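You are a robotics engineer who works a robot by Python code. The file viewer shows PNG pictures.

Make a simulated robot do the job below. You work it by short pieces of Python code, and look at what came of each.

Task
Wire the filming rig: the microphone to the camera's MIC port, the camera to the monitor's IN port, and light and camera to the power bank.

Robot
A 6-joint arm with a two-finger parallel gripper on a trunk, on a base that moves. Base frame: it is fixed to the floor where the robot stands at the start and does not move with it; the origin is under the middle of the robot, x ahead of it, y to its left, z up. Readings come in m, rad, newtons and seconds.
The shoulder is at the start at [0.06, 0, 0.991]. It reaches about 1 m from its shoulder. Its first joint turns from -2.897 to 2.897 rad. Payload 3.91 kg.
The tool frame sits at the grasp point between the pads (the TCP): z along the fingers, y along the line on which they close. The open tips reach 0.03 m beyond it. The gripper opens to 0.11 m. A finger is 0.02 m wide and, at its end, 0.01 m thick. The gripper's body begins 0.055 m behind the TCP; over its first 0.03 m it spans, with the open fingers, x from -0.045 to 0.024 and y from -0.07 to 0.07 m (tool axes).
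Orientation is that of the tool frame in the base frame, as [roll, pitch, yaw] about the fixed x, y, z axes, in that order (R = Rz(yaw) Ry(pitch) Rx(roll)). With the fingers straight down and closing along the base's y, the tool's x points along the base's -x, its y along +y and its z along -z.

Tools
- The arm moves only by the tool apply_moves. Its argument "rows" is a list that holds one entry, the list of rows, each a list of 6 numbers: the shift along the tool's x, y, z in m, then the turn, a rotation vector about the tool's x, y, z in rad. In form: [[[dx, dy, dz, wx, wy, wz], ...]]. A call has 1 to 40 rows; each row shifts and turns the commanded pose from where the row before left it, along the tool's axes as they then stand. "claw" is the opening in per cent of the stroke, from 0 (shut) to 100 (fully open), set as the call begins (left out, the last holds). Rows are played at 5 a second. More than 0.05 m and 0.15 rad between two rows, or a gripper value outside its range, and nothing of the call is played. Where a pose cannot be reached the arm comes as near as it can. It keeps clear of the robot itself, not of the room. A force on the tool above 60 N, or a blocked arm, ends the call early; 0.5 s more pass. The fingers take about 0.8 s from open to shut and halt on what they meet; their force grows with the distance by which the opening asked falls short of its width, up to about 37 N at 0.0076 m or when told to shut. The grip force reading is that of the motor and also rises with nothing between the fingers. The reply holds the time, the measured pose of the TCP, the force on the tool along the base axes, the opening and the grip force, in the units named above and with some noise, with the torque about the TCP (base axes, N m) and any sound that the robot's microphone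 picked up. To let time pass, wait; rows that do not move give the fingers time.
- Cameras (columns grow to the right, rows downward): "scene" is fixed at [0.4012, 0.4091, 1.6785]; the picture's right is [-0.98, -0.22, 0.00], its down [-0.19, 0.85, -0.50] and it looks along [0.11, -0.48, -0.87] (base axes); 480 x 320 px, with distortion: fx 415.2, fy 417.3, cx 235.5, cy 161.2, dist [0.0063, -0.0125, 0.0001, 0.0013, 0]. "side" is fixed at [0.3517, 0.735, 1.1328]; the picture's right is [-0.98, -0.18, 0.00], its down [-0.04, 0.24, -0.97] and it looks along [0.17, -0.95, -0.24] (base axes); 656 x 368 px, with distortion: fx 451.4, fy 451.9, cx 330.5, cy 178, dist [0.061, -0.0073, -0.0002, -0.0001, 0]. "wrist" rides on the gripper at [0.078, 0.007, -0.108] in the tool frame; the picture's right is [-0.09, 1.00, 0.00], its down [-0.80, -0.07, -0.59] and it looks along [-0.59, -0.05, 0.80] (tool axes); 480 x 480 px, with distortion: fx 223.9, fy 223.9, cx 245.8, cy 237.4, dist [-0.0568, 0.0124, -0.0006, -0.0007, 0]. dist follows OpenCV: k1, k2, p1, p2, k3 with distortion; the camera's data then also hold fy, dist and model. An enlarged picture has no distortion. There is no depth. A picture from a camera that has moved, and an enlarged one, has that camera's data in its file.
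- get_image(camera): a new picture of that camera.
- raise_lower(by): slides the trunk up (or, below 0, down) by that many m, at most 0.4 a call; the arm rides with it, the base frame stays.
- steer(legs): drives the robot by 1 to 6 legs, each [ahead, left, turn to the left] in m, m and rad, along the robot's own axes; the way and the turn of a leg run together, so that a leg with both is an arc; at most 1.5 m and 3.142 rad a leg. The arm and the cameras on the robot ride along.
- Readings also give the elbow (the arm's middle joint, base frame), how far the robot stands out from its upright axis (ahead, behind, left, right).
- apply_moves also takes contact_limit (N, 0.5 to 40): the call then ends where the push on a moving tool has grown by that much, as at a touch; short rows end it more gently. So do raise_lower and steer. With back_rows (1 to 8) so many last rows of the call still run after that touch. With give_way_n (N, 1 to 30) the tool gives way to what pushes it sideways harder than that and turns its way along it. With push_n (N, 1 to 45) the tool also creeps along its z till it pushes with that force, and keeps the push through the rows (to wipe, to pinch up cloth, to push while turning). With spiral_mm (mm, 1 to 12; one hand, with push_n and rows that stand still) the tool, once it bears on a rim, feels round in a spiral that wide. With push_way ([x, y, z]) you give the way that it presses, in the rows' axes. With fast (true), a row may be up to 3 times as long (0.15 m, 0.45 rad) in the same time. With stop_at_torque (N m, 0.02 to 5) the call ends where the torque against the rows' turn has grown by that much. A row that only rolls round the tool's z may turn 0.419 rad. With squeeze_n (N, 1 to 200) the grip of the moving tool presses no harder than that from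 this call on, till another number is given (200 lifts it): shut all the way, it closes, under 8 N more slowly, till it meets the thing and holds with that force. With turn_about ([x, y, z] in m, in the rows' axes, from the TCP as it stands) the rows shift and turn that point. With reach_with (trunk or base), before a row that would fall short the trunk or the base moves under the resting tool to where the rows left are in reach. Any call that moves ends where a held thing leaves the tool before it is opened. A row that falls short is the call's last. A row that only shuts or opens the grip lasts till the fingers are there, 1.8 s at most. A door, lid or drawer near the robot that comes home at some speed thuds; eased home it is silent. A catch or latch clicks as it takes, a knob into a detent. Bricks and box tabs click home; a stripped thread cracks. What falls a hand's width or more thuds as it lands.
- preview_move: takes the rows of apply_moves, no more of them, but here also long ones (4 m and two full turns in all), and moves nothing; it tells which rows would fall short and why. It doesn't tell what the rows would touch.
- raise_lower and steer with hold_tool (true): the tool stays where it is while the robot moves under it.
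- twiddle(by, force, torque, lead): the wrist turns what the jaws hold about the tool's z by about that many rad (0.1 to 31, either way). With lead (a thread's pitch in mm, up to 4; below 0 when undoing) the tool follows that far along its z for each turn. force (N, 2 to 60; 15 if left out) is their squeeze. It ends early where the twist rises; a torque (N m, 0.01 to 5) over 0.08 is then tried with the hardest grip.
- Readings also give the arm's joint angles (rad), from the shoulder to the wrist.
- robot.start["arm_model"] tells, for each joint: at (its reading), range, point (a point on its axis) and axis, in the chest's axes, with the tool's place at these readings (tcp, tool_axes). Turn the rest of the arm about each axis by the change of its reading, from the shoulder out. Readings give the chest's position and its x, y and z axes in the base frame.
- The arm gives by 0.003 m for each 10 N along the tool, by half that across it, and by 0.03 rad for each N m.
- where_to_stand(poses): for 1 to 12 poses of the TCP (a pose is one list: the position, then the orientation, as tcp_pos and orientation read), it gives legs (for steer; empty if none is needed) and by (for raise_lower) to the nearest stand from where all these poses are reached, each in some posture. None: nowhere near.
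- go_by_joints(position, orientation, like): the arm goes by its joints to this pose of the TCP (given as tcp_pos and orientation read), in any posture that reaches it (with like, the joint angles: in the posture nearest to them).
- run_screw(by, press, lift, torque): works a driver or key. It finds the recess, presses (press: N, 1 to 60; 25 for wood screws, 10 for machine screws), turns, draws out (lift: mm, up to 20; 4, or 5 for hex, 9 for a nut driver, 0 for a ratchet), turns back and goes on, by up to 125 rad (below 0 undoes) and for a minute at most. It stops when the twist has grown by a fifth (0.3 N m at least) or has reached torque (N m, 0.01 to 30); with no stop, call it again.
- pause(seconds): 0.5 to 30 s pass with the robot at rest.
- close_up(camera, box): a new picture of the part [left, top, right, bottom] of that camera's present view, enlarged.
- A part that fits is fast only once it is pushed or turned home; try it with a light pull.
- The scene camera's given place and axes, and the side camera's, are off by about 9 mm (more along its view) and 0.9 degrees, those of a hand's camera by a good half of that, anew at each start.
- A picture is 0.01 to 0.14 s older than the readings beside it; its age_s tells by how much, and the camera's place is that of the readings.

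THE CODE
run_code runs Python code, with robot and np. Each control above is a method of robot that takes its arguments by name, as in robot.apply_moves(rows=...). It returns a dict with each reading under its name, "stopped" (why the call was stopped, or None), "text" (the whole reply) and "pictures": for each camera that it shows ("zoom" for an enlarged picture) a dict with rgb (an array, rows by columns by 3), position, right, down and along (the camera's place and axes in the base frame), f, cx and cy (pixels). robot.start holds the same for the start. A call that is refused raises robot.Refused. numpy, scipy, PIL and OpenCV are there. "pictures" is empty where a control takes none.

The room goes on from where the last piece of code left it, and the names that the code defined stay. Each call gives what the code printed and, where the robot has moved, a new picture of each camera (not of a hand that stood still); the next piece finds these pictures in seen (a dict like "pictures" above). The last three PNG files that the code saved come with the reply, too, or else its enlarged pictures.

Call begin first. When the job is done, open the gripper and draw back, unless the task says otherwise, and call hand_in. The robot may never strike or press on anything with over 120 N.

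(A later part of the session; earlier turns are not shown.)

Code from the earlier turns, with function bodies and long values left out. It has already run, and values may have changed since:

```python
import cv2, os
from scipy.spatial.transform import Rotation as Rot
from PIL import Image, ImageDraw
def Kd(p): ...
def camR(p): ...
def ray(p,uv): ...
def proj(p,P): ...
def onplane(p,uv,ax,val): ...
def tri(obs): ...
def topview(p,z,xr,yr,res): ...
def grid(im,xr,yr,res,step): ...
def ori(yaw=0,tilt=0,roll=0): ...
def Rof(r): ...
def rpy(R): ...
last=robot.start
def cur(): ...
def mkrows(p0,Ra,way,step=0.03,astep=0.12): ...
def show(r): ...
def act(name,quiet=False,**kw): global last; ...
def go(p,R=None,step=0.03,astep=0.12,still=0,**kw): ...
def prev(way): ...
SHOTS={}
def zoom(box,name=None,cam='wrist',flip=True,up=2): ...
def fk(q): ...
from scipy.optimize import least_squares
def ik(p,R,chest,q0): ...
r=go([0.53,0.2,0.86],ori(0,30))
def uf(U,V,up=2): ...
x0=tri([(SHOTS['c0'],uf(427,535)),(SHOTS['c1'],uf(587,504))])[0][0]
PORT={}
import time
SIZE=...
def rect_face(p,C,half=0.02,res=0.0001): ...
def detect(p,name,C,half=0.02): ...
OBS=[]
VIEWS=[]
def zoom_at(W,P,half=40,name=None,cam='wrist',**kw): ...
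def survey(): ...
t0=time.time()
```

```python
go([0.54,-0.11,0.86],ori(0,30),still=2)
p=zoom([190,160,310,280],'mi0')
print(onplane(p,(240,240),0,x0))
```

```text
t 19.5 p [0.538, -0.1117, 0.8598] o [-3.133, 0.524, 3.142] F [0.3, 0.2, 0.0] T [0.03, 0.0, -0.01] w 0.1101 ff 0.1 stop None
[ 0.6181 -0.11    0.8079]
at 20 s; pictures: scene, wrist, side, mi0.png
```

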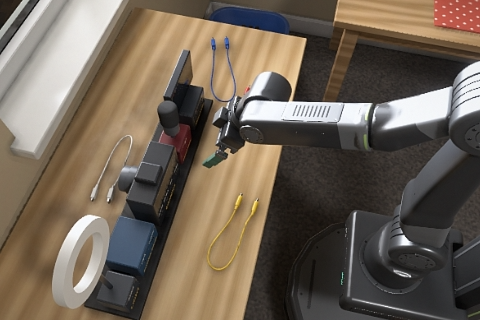

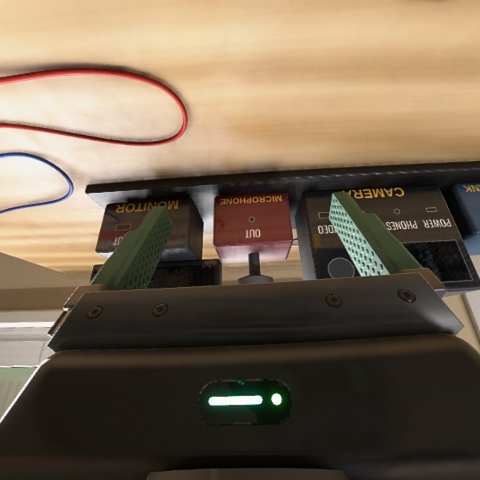

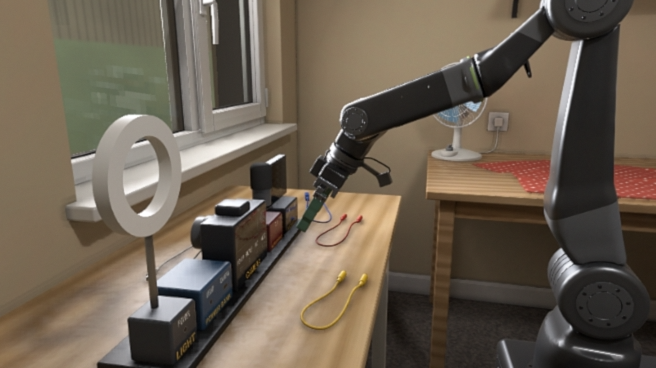

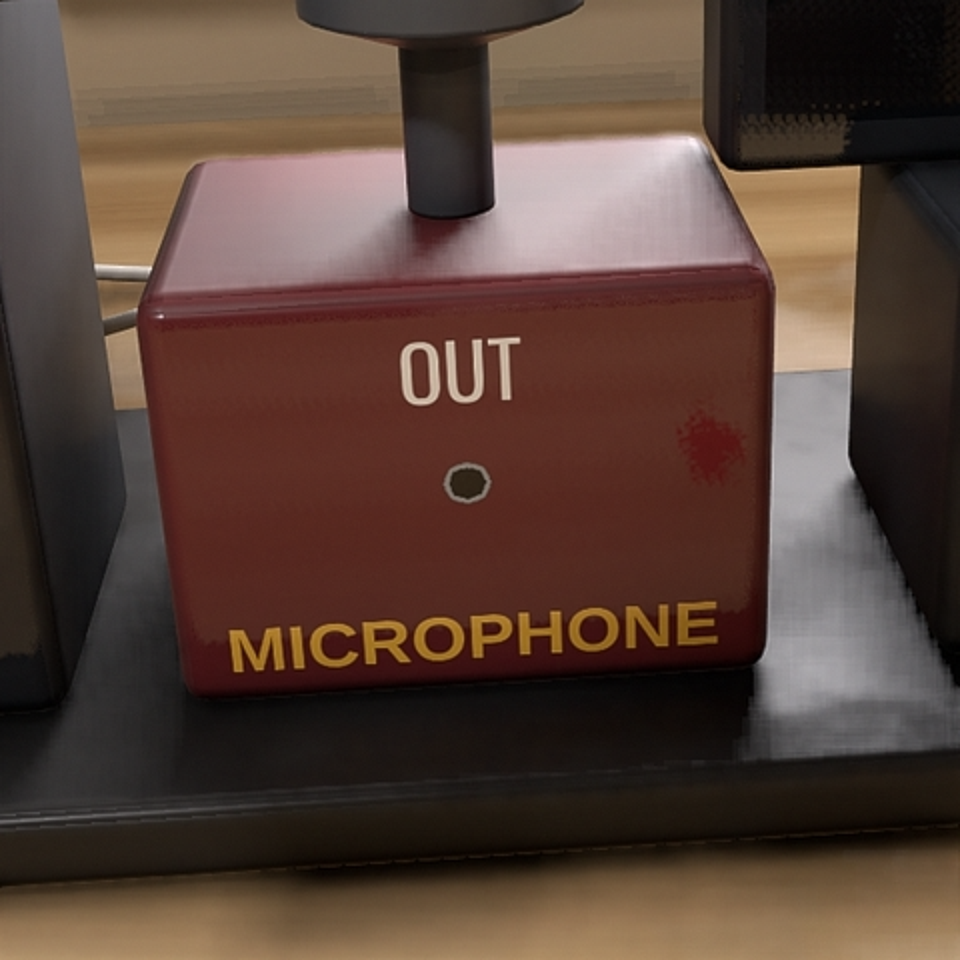

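```python
PORT['mout']=onplane(SHOTS['mi0'],uf(467,482),0,x0); SIZE['mout']=(6,5.8)
for k in ('mon_out','mon_in','video'): SIZE[k]=(17,7.2)
SIZE['cpow']=(10.7,5.2);SIZE['bcam']=(14.2,6.8);SIZE['mic']=SIZE['phones']=(6.1,5.8)
survey()
for P,R in [([0.53,-0.2,0.86],ori(0,30)),([0.51,-0.17,0.87],ori(45,25)),([0.52,-0.1,0.88],ori(0,20,25)),([0.50,-0.06,0.87],ori(-50,25)),([0.52,0.0,0.88],ori(0,20,-25)),([0.53,0.04,0.93],ori(0,10)),([0.545,0.02,0.85],ori(0,35))]:
    go(P,R,still=2); survey()
```

```text
4 [('mon_out', 17.4, 7.3), ('phones', 6.0, 6.0), ('cpow', 10.6, 5.4), ('mout', 6.2, 6.0)]
t 20.7 p [0.5287, -0.1991, 0.8598] o [3.137, 0.528, 3.135] F [0.0, 0.4, 0.2] T [0.03, 0.02, -0.07] w 0.1101 ff 0.0 stop None
5 [('mon_out', 17.1, 7.2), ('mon_in', 17.0, 7.2), ('video', 16.4, 7.3), ('mic', 6.0, 6.1)]
t 22.6 p [0.5117, -0.1694, 0.8707] o [-3.141, 0.437, -2.353] F [-0.1, 0.2, 0.4] T [-0.01, -0.01, 0.0] w 0.1101 ff 0.0 stop None
6 [('mon_out', 17.0, 7.3), ('video', 16.4, 7.4), ('mic', 6.1, 6.0), ('phones', 6.1, 5.9), ('mout', 6.1, 6.0)]
t 24.7 p [0.5206, -0.097, 0.8795] o [2.682, 0.307, 2.99] F [-0.2, -0.1, -0.4] T [0.01, 0.03, 0.02] w 0.1101 ff 0.1 stop None
7 [('video', 16.6, 7.5), ('mic', 6.1, 6.0), ('phones', 6.0, 5.9), ('cpow', 10.7, 5.5), ('bcam', 13.9, 7.0), ('mout', 6.2, 6.0)]
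t 27.1 p [0.4987, -0.0604, 0.8712] o [3.138, 0.445, 2.264] F [0.2, -0.6, -1.1] T [0.0, -0.01, 0.01] w 0.1101 ff 0.1 stop None
8 [('mon_out', 17.5, 7.2), ('mon_in', 17.3, 7.1), ('video', 16.6, 7.2), ('mic', 6.1, 6.0), ('phones', 6.1, 5.8), ('mout', 5.9, 5.5)]
t 29.2 p [0.5191, -0.0013, 0.8793] o [-2.686, 0.31, -2.987] F [0.2, 0.1, 0.8] T [-0.01, 0.02, 0.04] w 0.1101 ff 0.1 stop None
9 [('mon_out', 17.6, 7.4), ('mon_in', 17.5, 7.3), ('video', 16.7, 7.2), ('mic', 6.1, 5.9), ('phones', 6.1, 5.9), ('mout', 6.3, 5.9)]
t 30.6 p [0.531, 0.0392, 0.9297] o [-3.14, 0.179, 3.139] F [-0.2, 0.2, -0.6] T [-0.01, 0.0, 0.02] w 0.1101 ff 0.0 stop None
10 [('mon_in', 17.5, 7.5), ('video', 16.6, 7.3), ('mic', 6.0, 5.8), ('phones', 5.9, 5.9), ('cpow', 10.8, 5.5), ('blight', 7.5, 7.5), ('mout', 6.1, 5.8)]
t 31.9 p [0.5444, 0.0214, 0.8496] o [-3.14, 0.606, -3.134] F [-0.1, 0.0, 0.2] T [-0.02, 0.0, 0.02] w 0.1101 ff 0.0 stop None
11 [('mon_in', 17.7, 7.3), ('video', 17.0, 7.2), ('mic', 6.2, 6.1), ('phones', 6.2, 6.0), ('cpow', 10.9, 5.3), ('blight', 7.7, 7.7), ('mout', 6.3, 5.9)]
at 32 s; pictures: scene, wrist, side, 129_zoom.png, 130_zoom.png, 131_zoom.png
```

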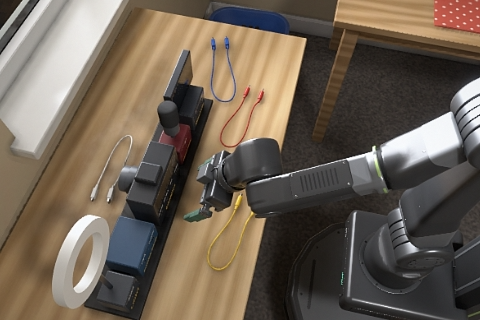

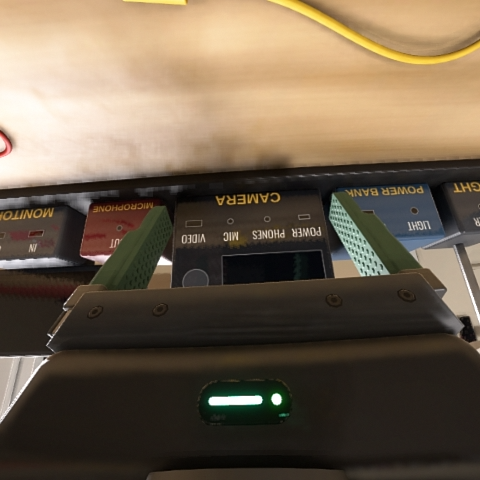

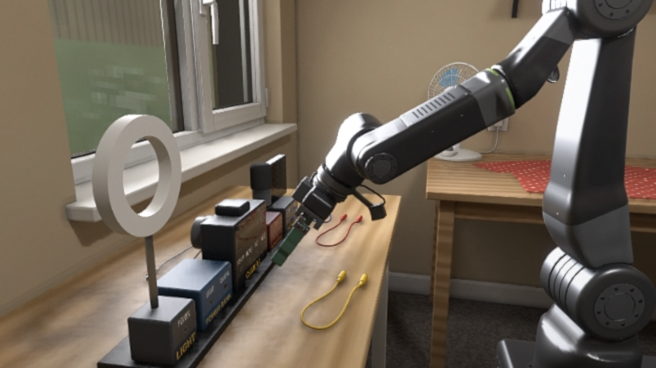

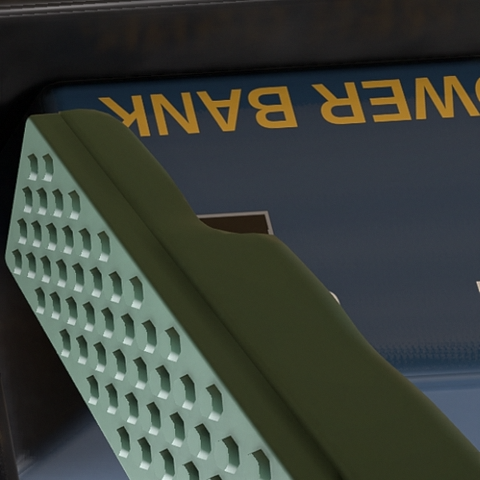

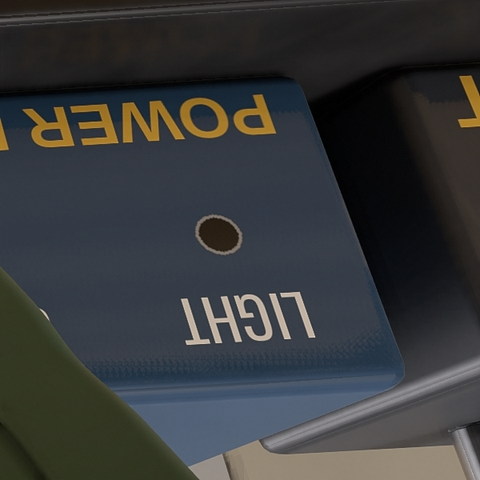

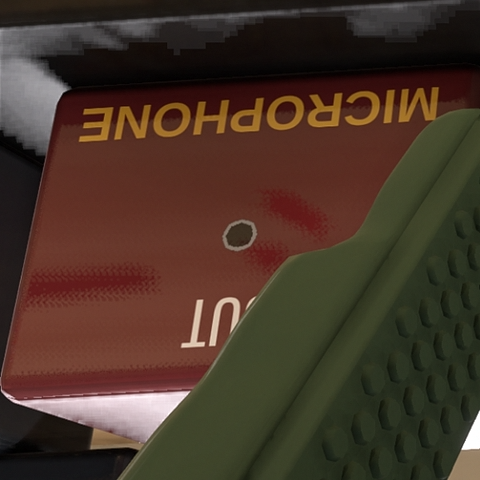

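```python
def corr(p,d):
    q=dict(p); R=camR(p)
    q['position']=np.array(p['position'])+R@d[:3]
    Rn=R@Rot.from_rotvec(d[3:6]).as_matrix()
    q['right'],q['down'],q['along']=Rn.T
    return q
names=list(PORT)
nv=len(VIEWS)
def res(x,full=False):
    d=x[:6]; P=x[6:6+3*len(names)].reshape(-1,3); V=x[6+3*len(names):].reshape(-1,6); out=[]
    for v,n,p,uv in OBS:
        out.append((proj(corr(corr(p,d),V[v]),P[names.index(n)])[0]-uv)/0.7)
    out=np.concatenate(out)
    if full: return out
    return np.r_[out,d[:3]/0.005,d[3:]/0.01,(V[:,:3]/0.0003).ravel(),(V[:,3:]/0.001).ravel()]
xx=np.r_[np.zeros(6),np.concatenate([PORT[n] for n in names]),np.zeros(6*nv)]
s=least_squares(res,xx,x_scale=0.001,loss='soft_l1')
cov=np.linalg.inv(s.jac.T@s.jac); sd=np.sqrt(np.diag(cov))
DW=s.x[:6]; print(DW,sd[:6])
for i,n in enumerate(names): print(n,s.x[6+3*i:9+3*i],sd[6+3*i:9+3*i],sum(o[1]==n for o in OBS))
print(np.round(res(s.x,True)*0.7,1))
print(s.x[6+3*len(names):].reshape(-1,6)*1000)
```

```text
[-0.0016 -0.0019  0.0053  0.0014 -0.0008 -0.0013] [0.0004 0.0006 0.0005 0.0011 0.0012 0.0012]
mon_out [ 0.6151 -0.2447  0.8047] [0.0006 0.0004 0.0007] 5
mon_in [ 0.6164 -0.2009  0.8046] [0.0005 0.0004 0.0006] 6
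video [ 0.621  -0.0344  0.8046] [0.0004 0.0004 0.0006] 11
mic [0.6219 0.0016 0.8047] [0.0004 0.0004 0.0006] 11
phones [0.6227 0.0375 0.8047] [0.0004 0.0004 0.0006] 11
cpow [0.6236 0.0734 0.8048] [0.0004 0.0004 0.0006] 6
bcam [0.625  0.1352 0.8049] [0.0005 0.0004 0.0006] 5
blight [0.6262 0.183  0.805 ] [0.0006 0.0005 0.0007] 4
light [0.6281 0.2536 0.805 ] [0.0007 0.0005 0.0007] 4
mout [ 0.6189 -0.1102  0.8046] [0.0004 0.0004 0.0006] 7
[-0.2  0.   0.  -0.1  0.2  0.1  0.   0.   0.2 -0.1 -0.  -0.2 -0.   0.  -0.1 -0.1 -0.  -0.1 -0.1  0.1  0.2 -0.  -0.   0.1 -0.1  0.1 -0.1 -0.2 -0.
 -0.   0.2  0.1 -0.1  0.   0.1  0.3  0.1 -0.  -0.3  0.  -0.2  0.3 -0.1  0.3  0.   0.1  0.2 -0.1 -0.  -0.3  0.2 -0.3 -0.1  0.1  0.4  0.  -0.7  0.1
  0.1 -0.1 -0.1  0.1 -0.3  0.   0.1 -0.1 -0.2  0.1  0.1  0.  -0.  -0.2  0.5  0.1 -0.   0.1  0.3  0.2 -0.   0.2 -0.2 -0.1 -0.2  0.  -0.2 -0.1  0.5
 -0.3 -0.2  0.2 -0.  -0.2  0.  -0.3 -0.   0.  -0.1  0.   0.2  0.  -0.1  0.1 -0.1  0.1 -0.  -0.1  0.1 -0.   0.2 -0.  -0.1 -0.1 -0.3 -0.5  0.5  0.1
  0.4  0.2  0.1 -0.  -0.  -0.  -0.7 -0.2  0.2 -0.   0.2  0.2  0.1 -0.2 -0.   0.1 -0.2 -0.  -0.3 -0.1  0.1  0.3 -0.1 -0.1]
[[ 0.2998 -0.3131 -0.0232  0.6868  0.4623 -0.0806]
 [-0.1307 -0.0376 -0.1609  0.0348 -0.5286  0.2759]
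 [ 0.0259  0.9819 -0.0714 -0.6047 -0.0736  1.1977]
 [-0.752   0.4182 -0.1301 -0.9819 -0.8613 -0.9252]
 [-0.0062 -0.0742 -0.0989  0.2666  0.8779  0.758 ]
 [-0.2151 -0.0805  0.0807  0.1821 -0.5878 -0.1491]
 [ 0.1276  0.2072 -0.192  -0.3111  1.1784 -0.6225]
 [ 0.1862 -0.0229  0.8424 -0.1375 -0.0585 -0.2207]
 [-0.0957 -0.3371 -0.015   0.4141 -0.4443 -0.3321]
 [ 0.078  -0.1136 -0.2103  0.2958  0.0039 -0.4622]
 [ 0.6075 -0.397   0.3765  0.8759  0.2459  0.6303]
 [-0.2517  1.0514  0.3067 -0.9765  0.0726  0.2065]]
at 32 s; pictures: none, as the robot has not moved
```

```python
for i,n in enumerate(names): PORT[n]=s.x[6+3*i:9+3*i].copy()
A=np.array([PORT[n] for n in names]); fit=np.polyfit(A[:,1],A[:,0],1); YAWP=-np.degrees(np.arctan(fit[0])); print(fit,YAWP)
def cw(p): return corr(p,DW)
def wimg():
    W=robot.get_image(camera='wrist')['pictures']['wrist']; W['tcp']=cur(); return W
go([0.52,-0.2,0.90],ori(0,20))
go([0.56,-0.49,0.88],ori(0,10))
go([0.60,-0.49,0.85],ori(0,10),still=2)
W=wimg(); print(last['joint angles'])
p=zoom_at(cw(W),[0.62,-0.495,0.77],50,'b1')
```

```text
[0.0258 0.6216] -1.4754008283270976
t 34.0 p [0.5185, -0.2, 0.8992] o [3.138, 0.347, 3.136] F [0.3, -0.6, -0.4] T [-0.01, -0.01, 0.02] w 0.1101 ff 0.0 stop None
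t 36.4 p [0.5624, -0.4927, 0.8806] o [3.14, 0.179, -3.137] F [0.1, 0.0, 0.4] T [0.0, 0.0, 0.03] w 0.1101 ff 0.0 stop None
t 38.1 p [0.5982, -0.4894, 0.8496] o [-3.141, 0.172, 3.137] F [0.0, 0.3, -0.1] T [-0.03, -0.01, -0.01] w 0.1101 ff 0.1 stop None
[0.679, 0.993, 0.0, 0.463, 0.108, 1.548, -0.67]
at 38 s; pictures: scene, wrist, side, b1.png
```

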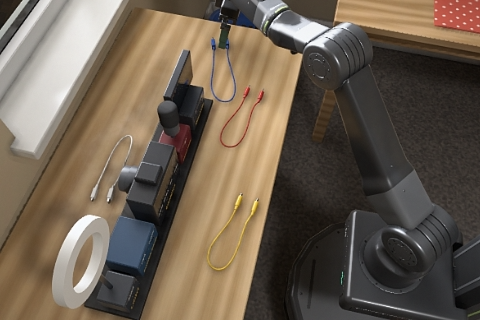

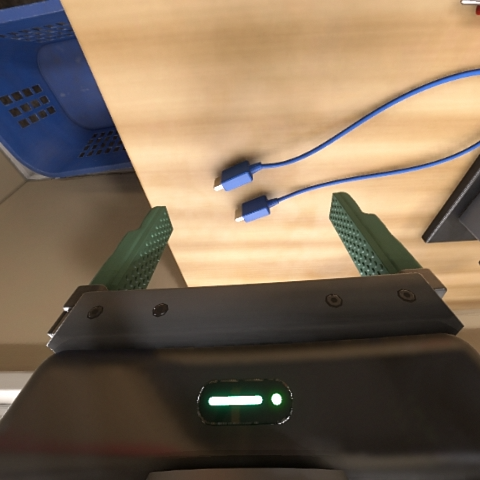

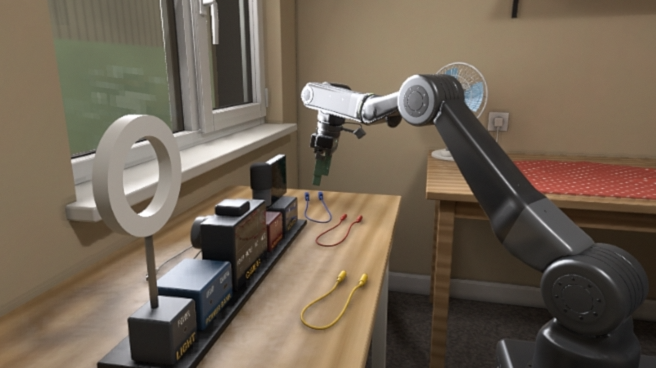

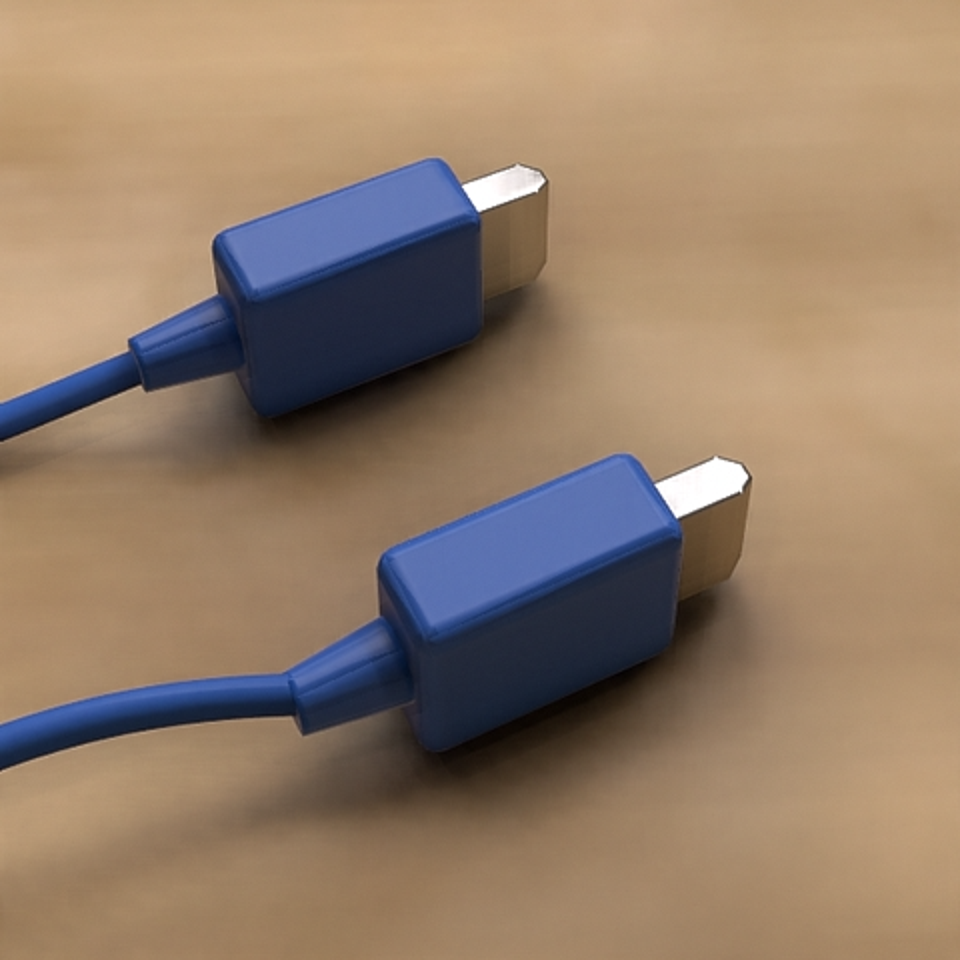

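```python
go([0.62,-0.50,0.85],ori(-70,5),still=2)
W=wimg(); print(last['joint angles'])
p=zoom_at(cw(W),[0.615,-0.49,0.77],50,'b2')
go([0.58,-0.48,0.86],ori(0,0))
go([0.585,-0.47,0.86],ori(70,0),still=2)
W=wimg(); print(last['joint angles'])
p=zoom_at(cw(W),[0.615,-0.49,0.77],50,'b3')
```

```text
t 40.9 p [0.6215, -0.5001, 0.8503] o [3.141, 0.087, 1.918] F [0.6, -0.3, -0.2] T [0.01, -0.02, -0.02] w 0.1101 ff 0.2 stop None
[0.628, 1.141, 0.0, 0.188, -0.049, 1.737, 0.583]
t 43.6 p [0.5801, -0.4793, 0.8608] o [-3.142, -0.003, -3.137] F [0.8, -0.3, -0.1] T [-0.01, -0.01, -0.02] w 0.1101 ff 0.1 stop None
t 46.4 p [0.5837, -0.4717, 0.8584] o [-3.138, -0.003, -1.922] F [-0.3, 0.4, -0.7] T [-0.02, 0.02, 0.01] w 0.1101 ff 0.0 stop None
[0.639, 0.997, 0.0, 0.438, -0.002, 1.696, -1.857]
at 46 s; pictures: scene, wrist, side, b2.png, b3.png
```

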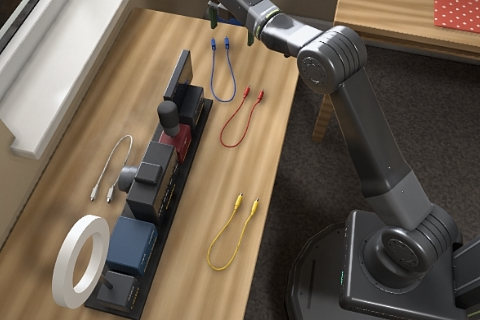

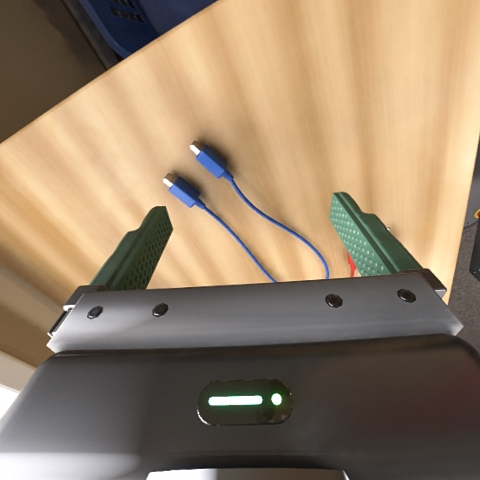

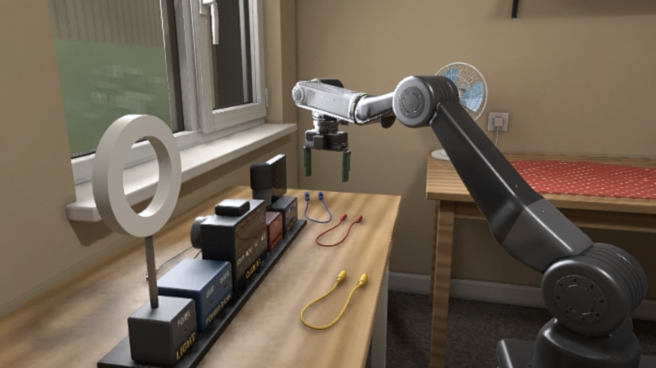

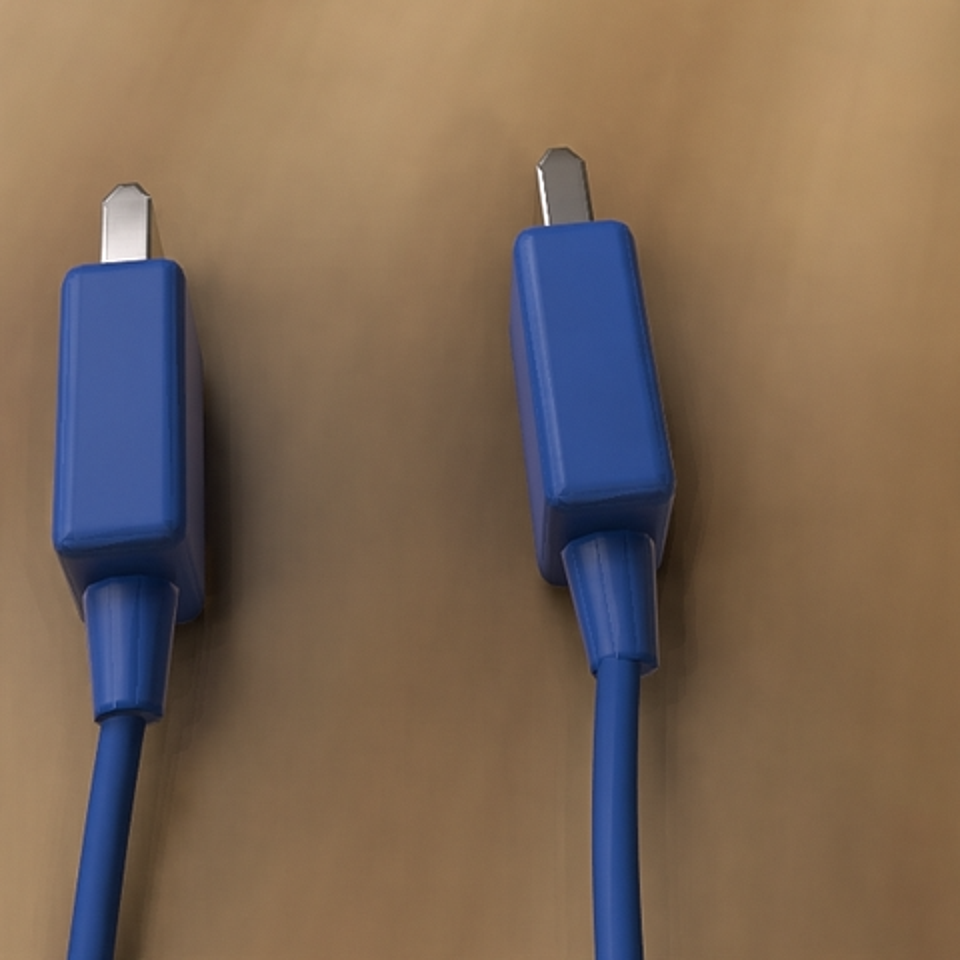

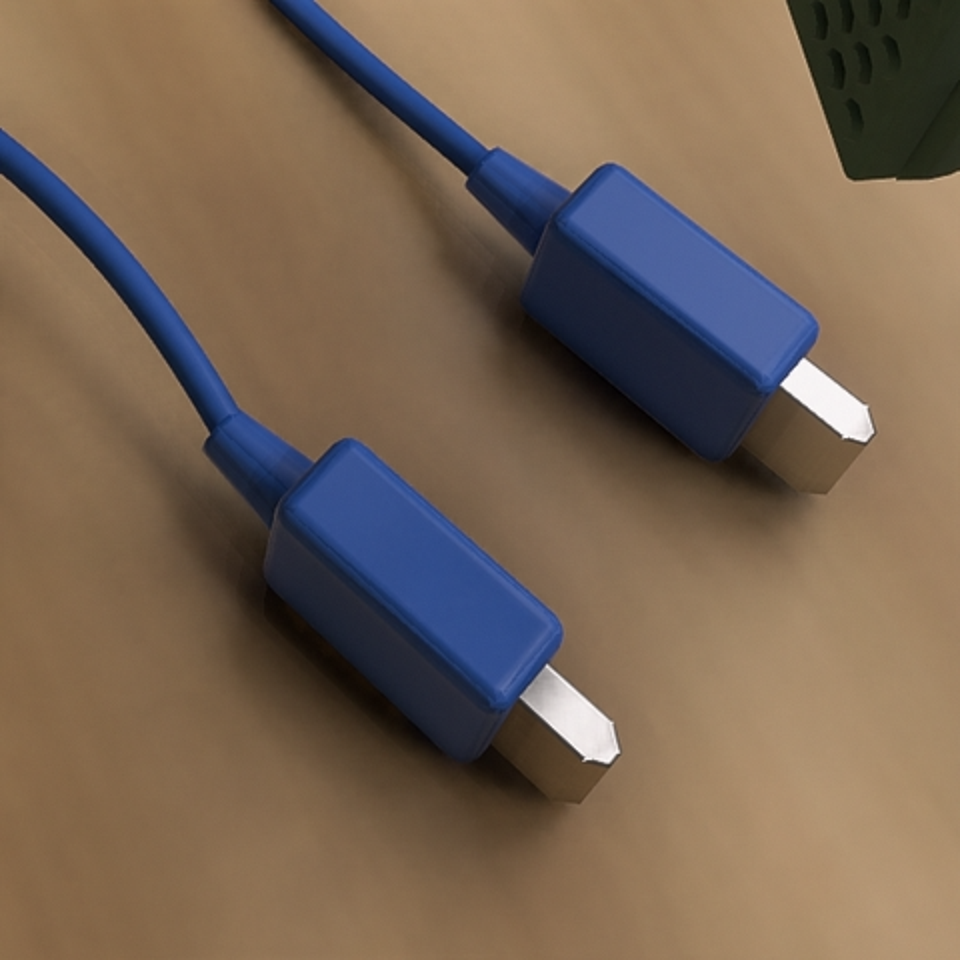

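```python
from scipy import ndimage as ndi
from scipy.spatial import ConvexHull
def sph(n=60):
    i=np.arange(n)+0.5; ph=np.arccos(1-2*i/n); th=np.pi*(1+5**.5)*i
    return np.r_[np.c_[np.cos(th)*np.sin(ph),np.sin(th)*np.sin(ph),np.cos(ph)],np.eye(3),-np.eye(3)]
SP=sph()
def rbox(x0,x1,w,h,r):
    C=np.array([[x,y,z] for x in (x0+r,x1-r) for y in (-w/2+r,w/2-r) for z in (-h/2+r,h/2-r)])
    return (C[:,None]+r*SP[None]).reshape(-1,3)
def ring(x,r,n=32):
    a=np.arange(n)*2*np.pi/n; return np.c_[np.full(n,x),r*np.cos(a),r*np.sin(a)]
def rect(x,w,h): return np.array([[x,a*w/2,b*h/2] for a in (-1,1) for b in (-1,1)])
def parts(m):
    if m['kind']=='box':
        body=rbox(-m['L'],0,m['W'],m['H'],m['r'])
        tg=np.r_[rect(0,m['tw'],m['th']),rect(m['tl']-m['ch'],m['tw'],m['th']),rect(m['tl'],m['tw']-2*m['ch']*0.8,m['th']-2*m['ch']*0.8)]
    else:
        R=m['W']/2;r=m['r']
        body=np.r_[ring(0,R-r),ring(-0.3*r,R-0.3*r),ring(-r,R),ring(-m['L']+r,R),ring(-m['L']+0.3*r,R-0.3*r),ring(-m['L'],R-r)]
        tg=np.r_[ring(0,m['tw']/2),ring(m['tl']-m['ch'],m['tw']/2),ring(m['tl'],m['tw']/2-m['ch']*0.8)]
    rel=np.r_[ring(-m['L'],m['r1']),ring(-m['L']-m['rl'],m['r2'])]
    return body,rel,tg
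def poseR(x): return Rot.from_euler('ZYX',x[3:6]).as_matrix()   # yaw,pitch,roll
def hull2(p,P):
    uv=proj(p,P); return uv[ConvexHull(uv).vertices]
def score(rgb,col):
    f=cv2.GaussianBlur(rgb.astype(np.float32),(0,0),0.7)+4; r,g,b=f[...,0],f[...,1],f[...,2]; s=r+g+b
    if col=='blue': return (b-r)/s-0.03
    if col=='red': return (r-g)/s-0.24
    if col=='yellow': return (g-b)/s-0.22
    if col=='white': return 0.075-(r-b)/s-3*np.maximum(0,(g-r)/s-0.02)
def sdf(p,col):
    m=score(p['rgb'],col)>0
    m=ndi.binary_opening(m,iterations=1)
    lab,n=ndi.label(~m); sz=np.bincount(lab.ravel()); m|=(sz[lab]<1200)
    return np.where(m,0.5-ndi.distance_transform_edt(m),ndi.distance_transform_edt(~m)-0.5)
def samp(h,n):
    hh=np.r_[h,h[:1]]; c=h.mean(0)
    L=np.r_[0,np.cumsum(np.linalg.norm(np.diff(hh,axis=0),axis=1))]
    t=(np.arange(n)+0.5)/n*L[-1]
    return np.c_[np.interp(t,L,hh[:,0]),np.interp(t,L,hh[:,1])]
def polysd(h,pts):
    a=h;b=np.roll(h,-1,0);e=b-a;nn=np.c_[e[:,1],-e[:,0]];nn/=np.linalg.norm(nn,axis=1)[:,None]+1e-12
    if ((a-h.mean(0))*nn).sum(1).mean()<0: nn=-nn
    return ((pts[:,None]-a[None])*nn[None]).sum(2).max(1)
def edgepts(p,col):
    m=(sdf(p,col)<0).astype(np.uint8)
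    cs,_=cv2.findContours(m,cv2.RETR_LIST,cv2.CHAIN_APPROX_NONE)
    if not cs: return np.zeros((0,2))
    pts=np.concatenate([c[:,0] for c in cs]).astype(float)
    H,W=m.shape; pts=pts[(pts[:,0]>2)&(pts[:,1]>2)&(pts[:,0]<W-3)&(pts[:,1]<H-3)]
    sc=cv2.GaussianBlur(m.astype(np.float32),(0,0),1.2); gy,gx=np.gradient(sc)
    i,j=pts[:,1].astype(int),pts[:,0].astype(int); g=np.c_[gx[i,j],gy[i,j]]
    n2=(g**2).sum(1)+1e-6
    return pts+np.clip(g*((0.5-sc[i,j])/n2)[:,None],-1,1)
def fitplug(pics,col,m,x0,free=(),prior=None,gates=(25,12,6,3),extra=None,verbose=True):
    m=dict(m); E=[edgepts(p,col)[::2] for p in pics]
    x=np.r_[x0,[m[k] for k in free]]
    def sd_all(x,p,pts):
        mm=dict(m); mm.update(zip(free,x[6:])); b,rl,tg=parts(mm); R=poseR(x)
        return polysd(hull2(p,b@R.T+x[:3]),pts),polysd(hull2(p,rl@R.T+x[:3]),pts)
    for gate in gates:
        sel=[]
        for p,e in zip(pics,E):
            a,b=sd_all(x,p,e); sel.append(e[np.abs(np.minimum(a,b))<gate])
        def f(x):
            o=[np.minimum(*sd_all(x,p,e)) for p,e in zip(pics,sel) if len(e)]
            if prior is not None: o.append(prior(x))
            if extra is not None: o.append(extra(x))
            return np.concatenate(o)
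        so=least_squares(f,x,x_scale=np.r_[[1e-3]*3,[0.05]*3,[1e-3]*len(free)],loss='cauchy',f_scale=max(gate/4,0.7),max_nfev=30)
        x=so.x
    m.update(zip(free,x[6:]))
    if verbose: print('pos',x[:3],'ypr',np.degrees(x[3:6]).round(1),'n',[len(e) for e in sel],'med',np.median(np.abs(so.fun)).round(2),{k:round(m[k]*1000,2) for k in free})
    return x[:6],m
def overlay(p,items,flip=True,up=2,pts=()):
    im=cv2.resize(p['rgb'],None,fx=up,fy=up,interpolation=cv2.INTER_CUBIC)
    for x,m in items:
        R=poseR(x)
        for P in parts(m):
            h=(hull2(p,P@R.T+x[:3])+0.5)*up-0.5
            cv2.polylines(im,[np.round(h*16).astype(np.int32)],True,(0,255,0),1,cv2.LINE_AA,4)
    for P in pts:
        u=(proj(p,P)[0]+0.5)*up-0.5; cv2.drawMarker(im,(int(round(u[0])),int(round(u[1]))),(255,0,255),cv2.MARKER_CROSS,12,1)
    return im[::-1,::-1] if flip else im
def save(name,ims):
    h=max(i.shape[0] for i in ims)
    Image.fromarray(np.hstack([np.pad(i,((0,h-i.shape[0]),(0,0),(0,0))) for i in ims])).save(name+'.png')
b1,b2,b3=[cw(SHOTS[k]) for k in ('b1','b2','b3')]
for a in [[(540,180),(127,184),(876,430)],[(745,470),(560,148),(621,752)]]:
    print(tri([(p,uf(*u)) for p,u in zip((b1,b2,b3),a)]))
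for a in [[(135,365),(125,712),(480,165)],[(297,703),(620,662),(220,425)]]:
    print(tri([(p,uf(*u)) for p,u in zip((b1,b2,b3),a)]))
```

```text
(array([ 0.6506, -0.5048,  0.7758]), array([0.0001, 0.0011, 0.001 ]))
(array([ 0.6132, -0.5188,  0.776 ]), array([0.0003, 0.0009, 0.0011]))
(array([ 0.6354, -0.463 ,  0.7697]), array([0.0003, 0.0017, 0.0018]))
(array([ 0.5979, -0.4771,  0.7696]), array([0.0002, 0.0017, 0.0018]))
at 46 s; pictures: none, as the robot has not moved
```

```python
MH=dict(kind='box',L=0.026,W=0.02,H=0.011,r=0.0015,tw=0.014,th=0.0045,tl=0.009,ch=0.0015,r1=0.004,r2=0.003,rl=0.011)
yaw=np.radians(-70); d=np.array([np.cos(yaw),np.sin(yaw),0])
xs=[]
for tip in ([0.6506,-0.5048,0.77],[0.6132,-0.5188,0.77]):
    xi=np.r_[np.array(tip)-0.009*d,yaw,0,np.pi/2]
    x,m=fitplug([b1,b2,b3],'blue',MH,xi,free=('L','W','H','r1','r2','rl'))
    xs.append((x,m))
save('fit',[overlay(p,xs,up=1) for p in (b1,b2,b3)])
```

```text
pos [ 0.6488 -0.4969  0.7683] ypr [-70.3   0.2  86.6] n [257, 250, 17] med 0.54 {'L': np.float64(25.21), 'W': np.float64(20.65), 'H': np.float64(9.7), 'r1': np.float64(4.24), 'r2': np.float64(-0.26), 'rl': np.float64(22.01)}
pos [ 0.6113 -0.5107  0.7677] ypr [-69.9   0.4  90.4] n [254, 257, 24] med 0.34 {'L': np.float64(25.49), 'W': np.float64(21.37), 'H': np.float64(10.51), 'r1': np.float64(4.0), 'r2': np.float64(1.82), 'rl': np.float64(16.86)}
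at 46 s; pictures: fit.png
```

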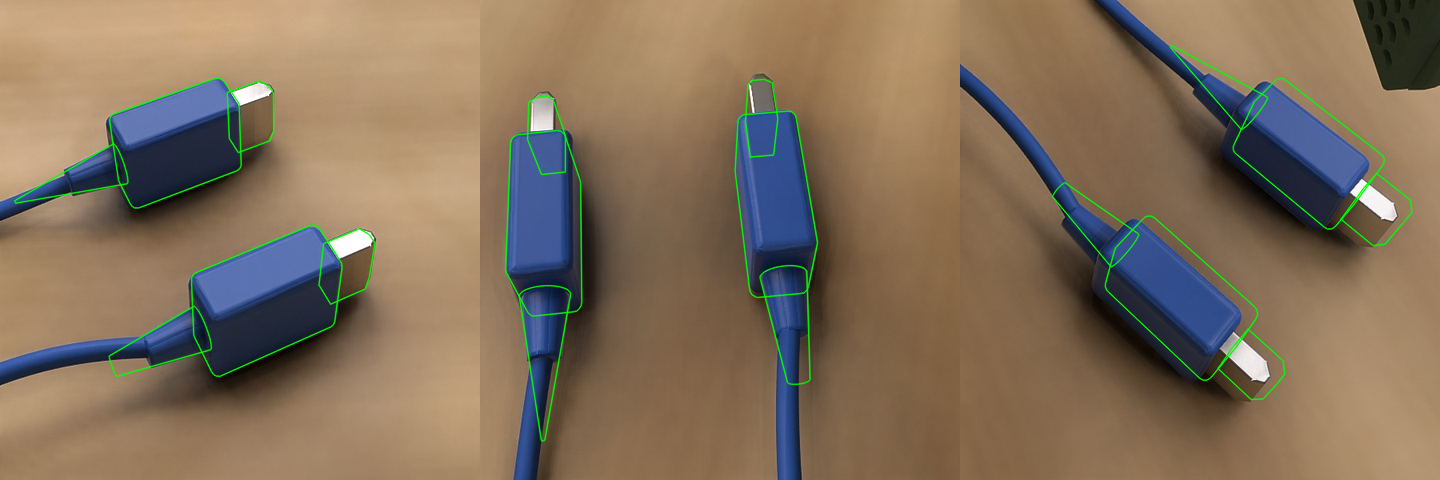

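```python
go([0.48,-0.33,0.87],ori(70,0))
RV=[]
for yw in (70,0,-90,-150):
    go([0.48,-0.33,0.85],ori(yw,0),still=2); print(last['joint angles'])
    W=wimg(); p=zoom_at(cw(W),[0.48,-0.33,0.765],55); RV.append(p)
save('rv',[p['rgb'][::-1,::-1] for p in RV])
```

```text
t 48.1 p [0.4778, -0.3283, 0.8698] o [-3.138, 0.001, -1.926] F [-0.5, -0.2, -0.3] T [0.0, -0.01, -0.01] w 0.1101 ff 0.1 stop None
t 48.7 p [0.4818, -0.3304, 0.8506] o [3.137, -0.003, -1.912] F [0.6, 0.0, -0.6] T [0.03, 0.01, -0.04] w 0.1101 ff 0.1 stop None
[0.541, 0.571, 0.0, 1.213, -0.003, 1.361, -1.766]
t 51.4 p [0.481, -0.3308, 0.851] o [3.138, 0.001, -3.141] F [1.3, 0.5, -1.0] T [-0.01, -0.01, 0.02] w 0.1101 ff 0.0 stop None
[0.545, 0.567, 0.0, 1.218, 0.003, 1.358, -0.546]
t 54.7 p [0.4783, -0.3291, 0.8494] o [3.141, -0.005, 1.564] F [0.9, 0.5, -0.2] T [-0.01, -0.03, 0.01] w 0.1101 ff 0.1 stop None
[0.545, 0.562, 0.0, 1.227, 0.005, 1.353, 1.031]
t 57.0 p [0.4802, -0.3297, 0.8507] o [3.14, -0.001, 0.527] F [-0.1, -1.2, 0.7] T [0.0, 0.01, 0.0] w 0.1101 ff 0.1 stop None
[0.543, 0.564, 0.0, 1.223, 0.0, 1.351, 2.073]
at 57 s; pictures: scene, wrist, side, rv.png
```

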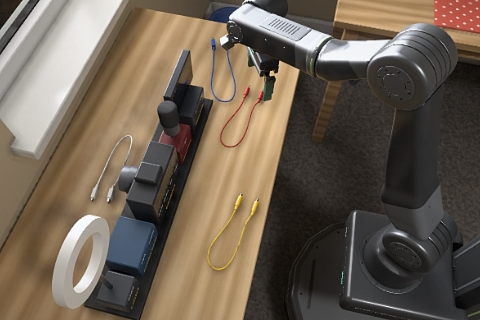

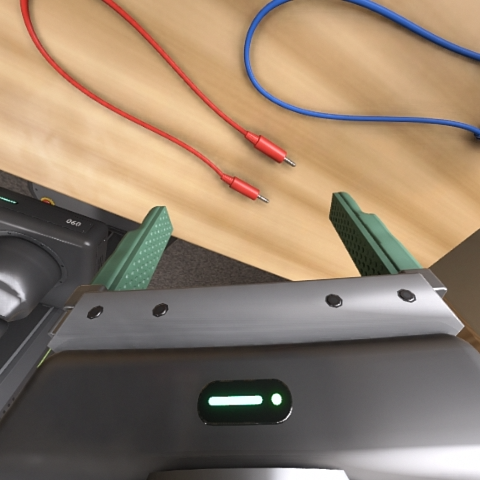

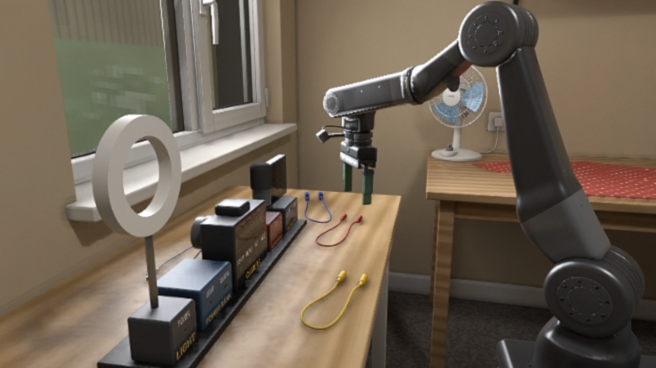

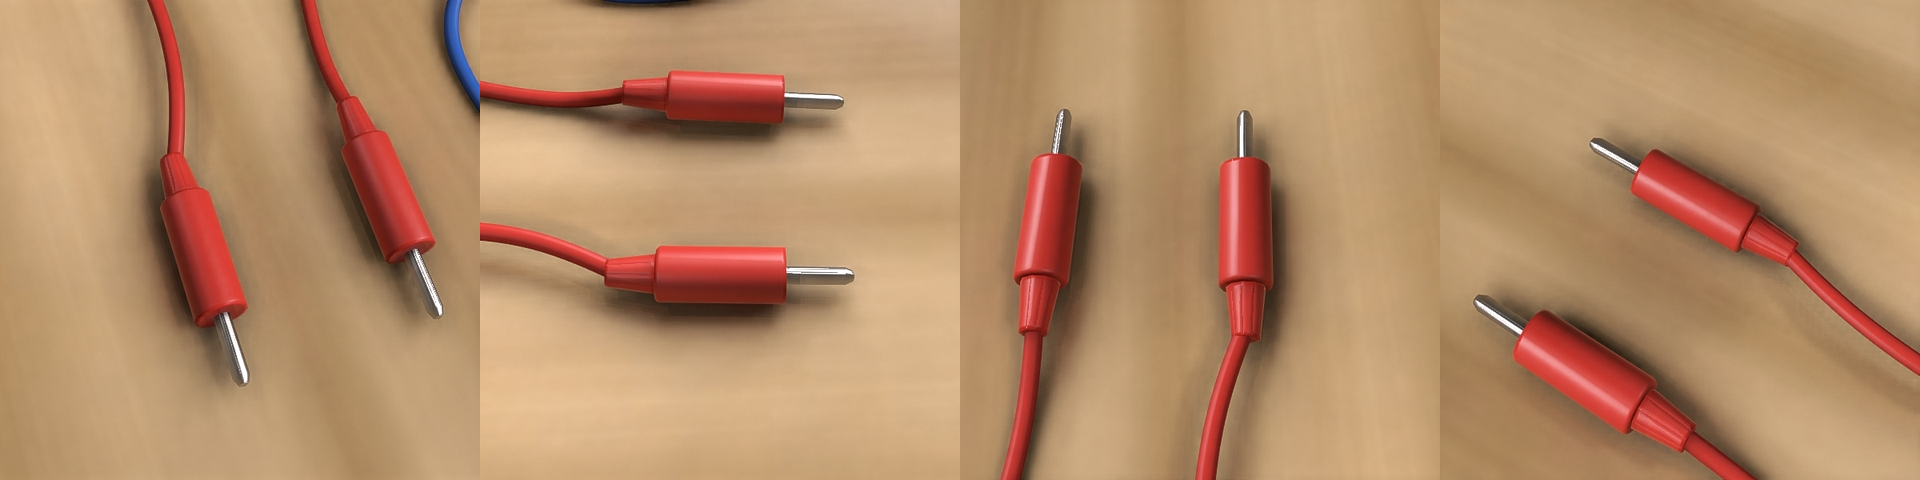

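```python
RVc=[cw(p) for p in RV]
def ug(U,V): return (479-U%480,479-V)
tips=[]
for a in [[(438,317),(843,101),(1063,110),(1476,299)],[(245,385),(853,275),(1244,111),(1591,143)]]:
    t=tri([(p,ug(*u)) for p,u in zip(RVc,a)]); print(t); tips.append(t[0])
MR=dict(kind='cyl',L=0.026,W=0.011,H=0.011,r=0.0008,tw=0.0035,tl=0.013,ch=0.0015,r1=0.004,r2=0.003,rl=0.010)
def rollprior(x): return np.array([x[5]*100])
rs=[]
for t in tips:
    x,m=fitplug(RVc,'red',MR,np.r_[t+[0,0.013,0],-np.pi/2,0,0],free=('L','W'),prior=rollprior,gates=(15,8,5)); rs.append((x,m))
save('fit',[overlay(p,rs,up=1) for p in RVc])
```

```text
(array([ 0.5086, -0.361 ,  0.7643]), array([0.0005, 0.0006, 0.001 , 0.0005]))
(array([ 0.4688, -0.3567,  0.7648]), array([0.0008, 0.0008, 0.0012, 0.0005]))
pos [ 0.5106 -0.3479  0.7652] ypr [-94.2  -6.5  -0. ] n [78, 126, 137, 144] med 1.27 {'L': np.float64(26.58), 'W': np.float64(10.76)}
pos [ 0.4704 -0.343   0.7651] ypr [-95.7  -0.6 -14.6] n [195, 215, 85, 184] med 0.84 {'L': np.float64(26.01), 'W': np.float64(10.83)}
at 57 s; pictures: fit.png
```

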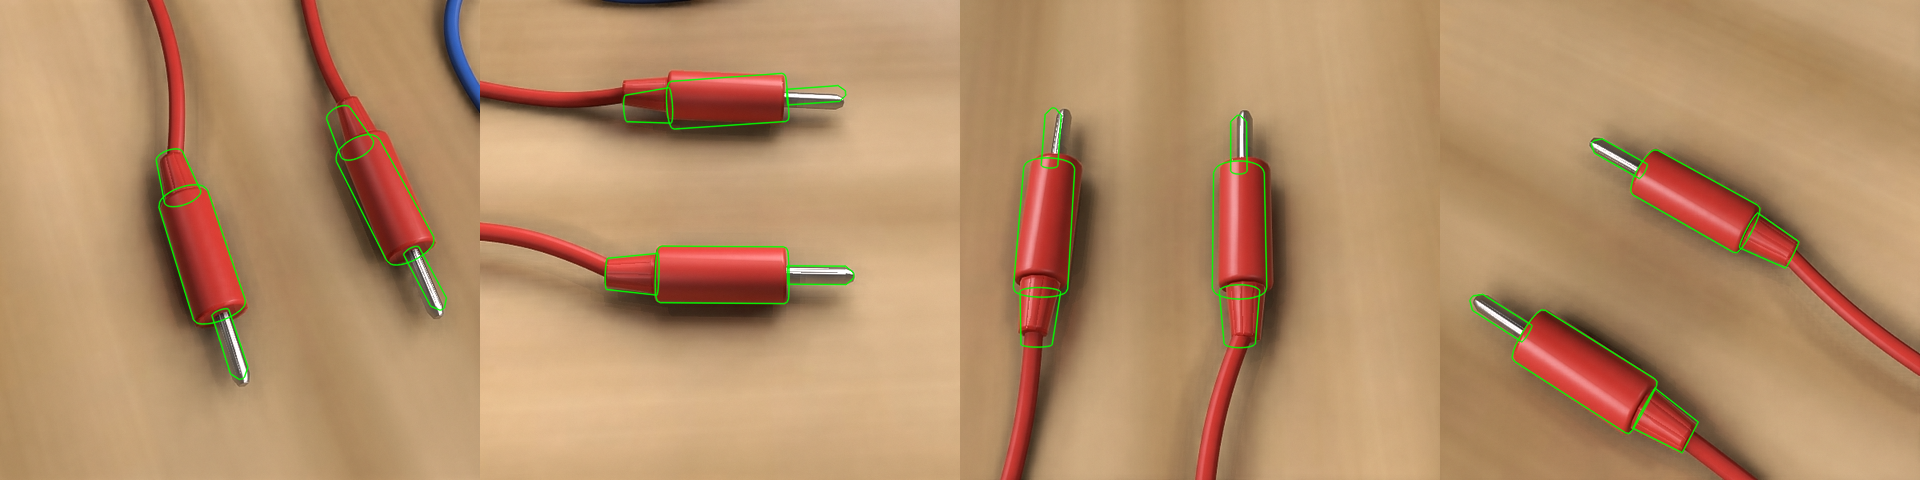

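```python
for i in range(5):
    r=act('pause',seconds=0.5); W=wimg(); print(W['position'],W['along'],r['joint angles'],r['chest position'],r['chest axes'][2])
print(RV[-1]['position'],RV[-1]['along'])
p=zoom_at(cw(W),[0.48,-0.33,0.765],55)
print(p['cx'],p['cy'],RV[-1]['cx'],RV[-1]['cy'])
print(cv2.phaseCorrelate(p['rgb'][...,1].astype(np.float32),RV[-1]['rgb'][...,1].astype(np.float32)))
print(r['text'])
```

```text
t 57.5 p [0.4802, -0.3297, 0.8508] o [3.138, -0.001, 0.529] F [0.0, -0.9, 0.3] T [-0.01, 0.01, 0.03] w 0.1101 ff 0.1 stop None
[ 0.5503 -0.2958  0.9603] [-0.5355 -0.2542 -0.8053] [0.543, 0.564, 0.0, 1.223, 0.0, 1.351, 2.072] [0.0002, -0.0011, 0.7909] [0.0009, -0.001, 1.0]
t 58.0 p [0.4802, -0.3297, 0.8508] o [3.138, -0.001, 0.529] F [-0.7, -0.4, 0.5] T [-0.03, 0.01, 0.0] w 0.1101 ff 0.0 stop None
[ 0.5503 -0.2957  0.9603] [-0.5355 -0.2544 -0.8053] [0.543, 0.564, 0.0, 1.223, 0.0, 1.351, 2.07] [0.0002, -0.0011, 0.7909] [0.0009, -0.001, 1.0]
t 58.5 p [0.4802, -0.3297, 0.8507] o [3.138, -0.001, 0.529] F [0.0, -0.1, 0.7] T [0.03, 0.01, 0.02] w 0.1101 ff 0.0 stop None
[ 0.5503 -0.2957  0.9603] [-0.5355 -0.2544 -0.8053] [0.543, 0.564, 0.0, 1.223, 0.0, 1.351, 2.07] [0.0002, -0.0011, 0.7909] [0.0009, -0.001, 1.0]
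t 59.0 p [0.4802, -0.3297, 0.8508] o [3.138, -0.001, 0.529] F [0.0, 0.6, 0.0] T [0.01, -0.02, 0.02] w 0.1101 ff 0.2 stop None
[ 0.5503 -0.2957  0.9603] [-0.5355 -0.2544 -0.8053] [0.543, 0.564, 0.0, 1.223, 0.0, 1.351, 2.07] [0.0002, -0.0011, 0.7909] [0.0009, -0.001, 1.0]
t 59.6 p [0.4802, -0.3297, 0.8507] o [3.138, -0.001, 0.529] F [-0.6, -0.6, -0.6] T [-0.02, 0.0, 0.05] w 0.1101 ff 0.0 stop None
[ 0.5503 -0.2957  0.9603] [-0.5355 -0.2544 -0.8053] [0.543, 0.564, 0.0, 1.223, 0.0, 1.351, 2.07] [0.0002, -0.0011, 0.7909] [0.0009, -0.001, 1.0]
[ 0.5504 -0.296   0.9603] [-0.5363 -0.2528 -0.8053]
229.9 490.1 229.9 490.1
((0.13562702684495775, -0.282584542362855), 1.0455646589067247)
clock: 59.6
tcp_pos: [0.4802, -0.3297, 0.8507]
orientation: [3.138, -0.001, 0.529]
ft_force: [-0.6, -0.6, -0.6]
mean force: [-0.25, 0.22, 0.13]
ft_torque: [-0.02, 0.0, 0.05]
width: 0.1101
finger_force: 0.0
joint angles: [0.543, 0.564, 0.0, 1.223, 0.0, 1.351, 2.07]
elbow: [0.2192, -0.0969, 1.1831]
trunk travel left (down, up): [-0.206, 0.334]
robot x, y, heading: [0.0006, -0.0018, 0.001]
stands out: [0.577, 0.28, 0.28, 0.396]
chest position: [0.0002, -0.0011, 0.7909]
chest axes: [[1.0, 0.0, -0.0009], [0.0, 1.0, 0.001], [0.0009, -0.001, 1.0]]
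at 60 s; pictures: scene, wrist, side, 171_zoom.png
```

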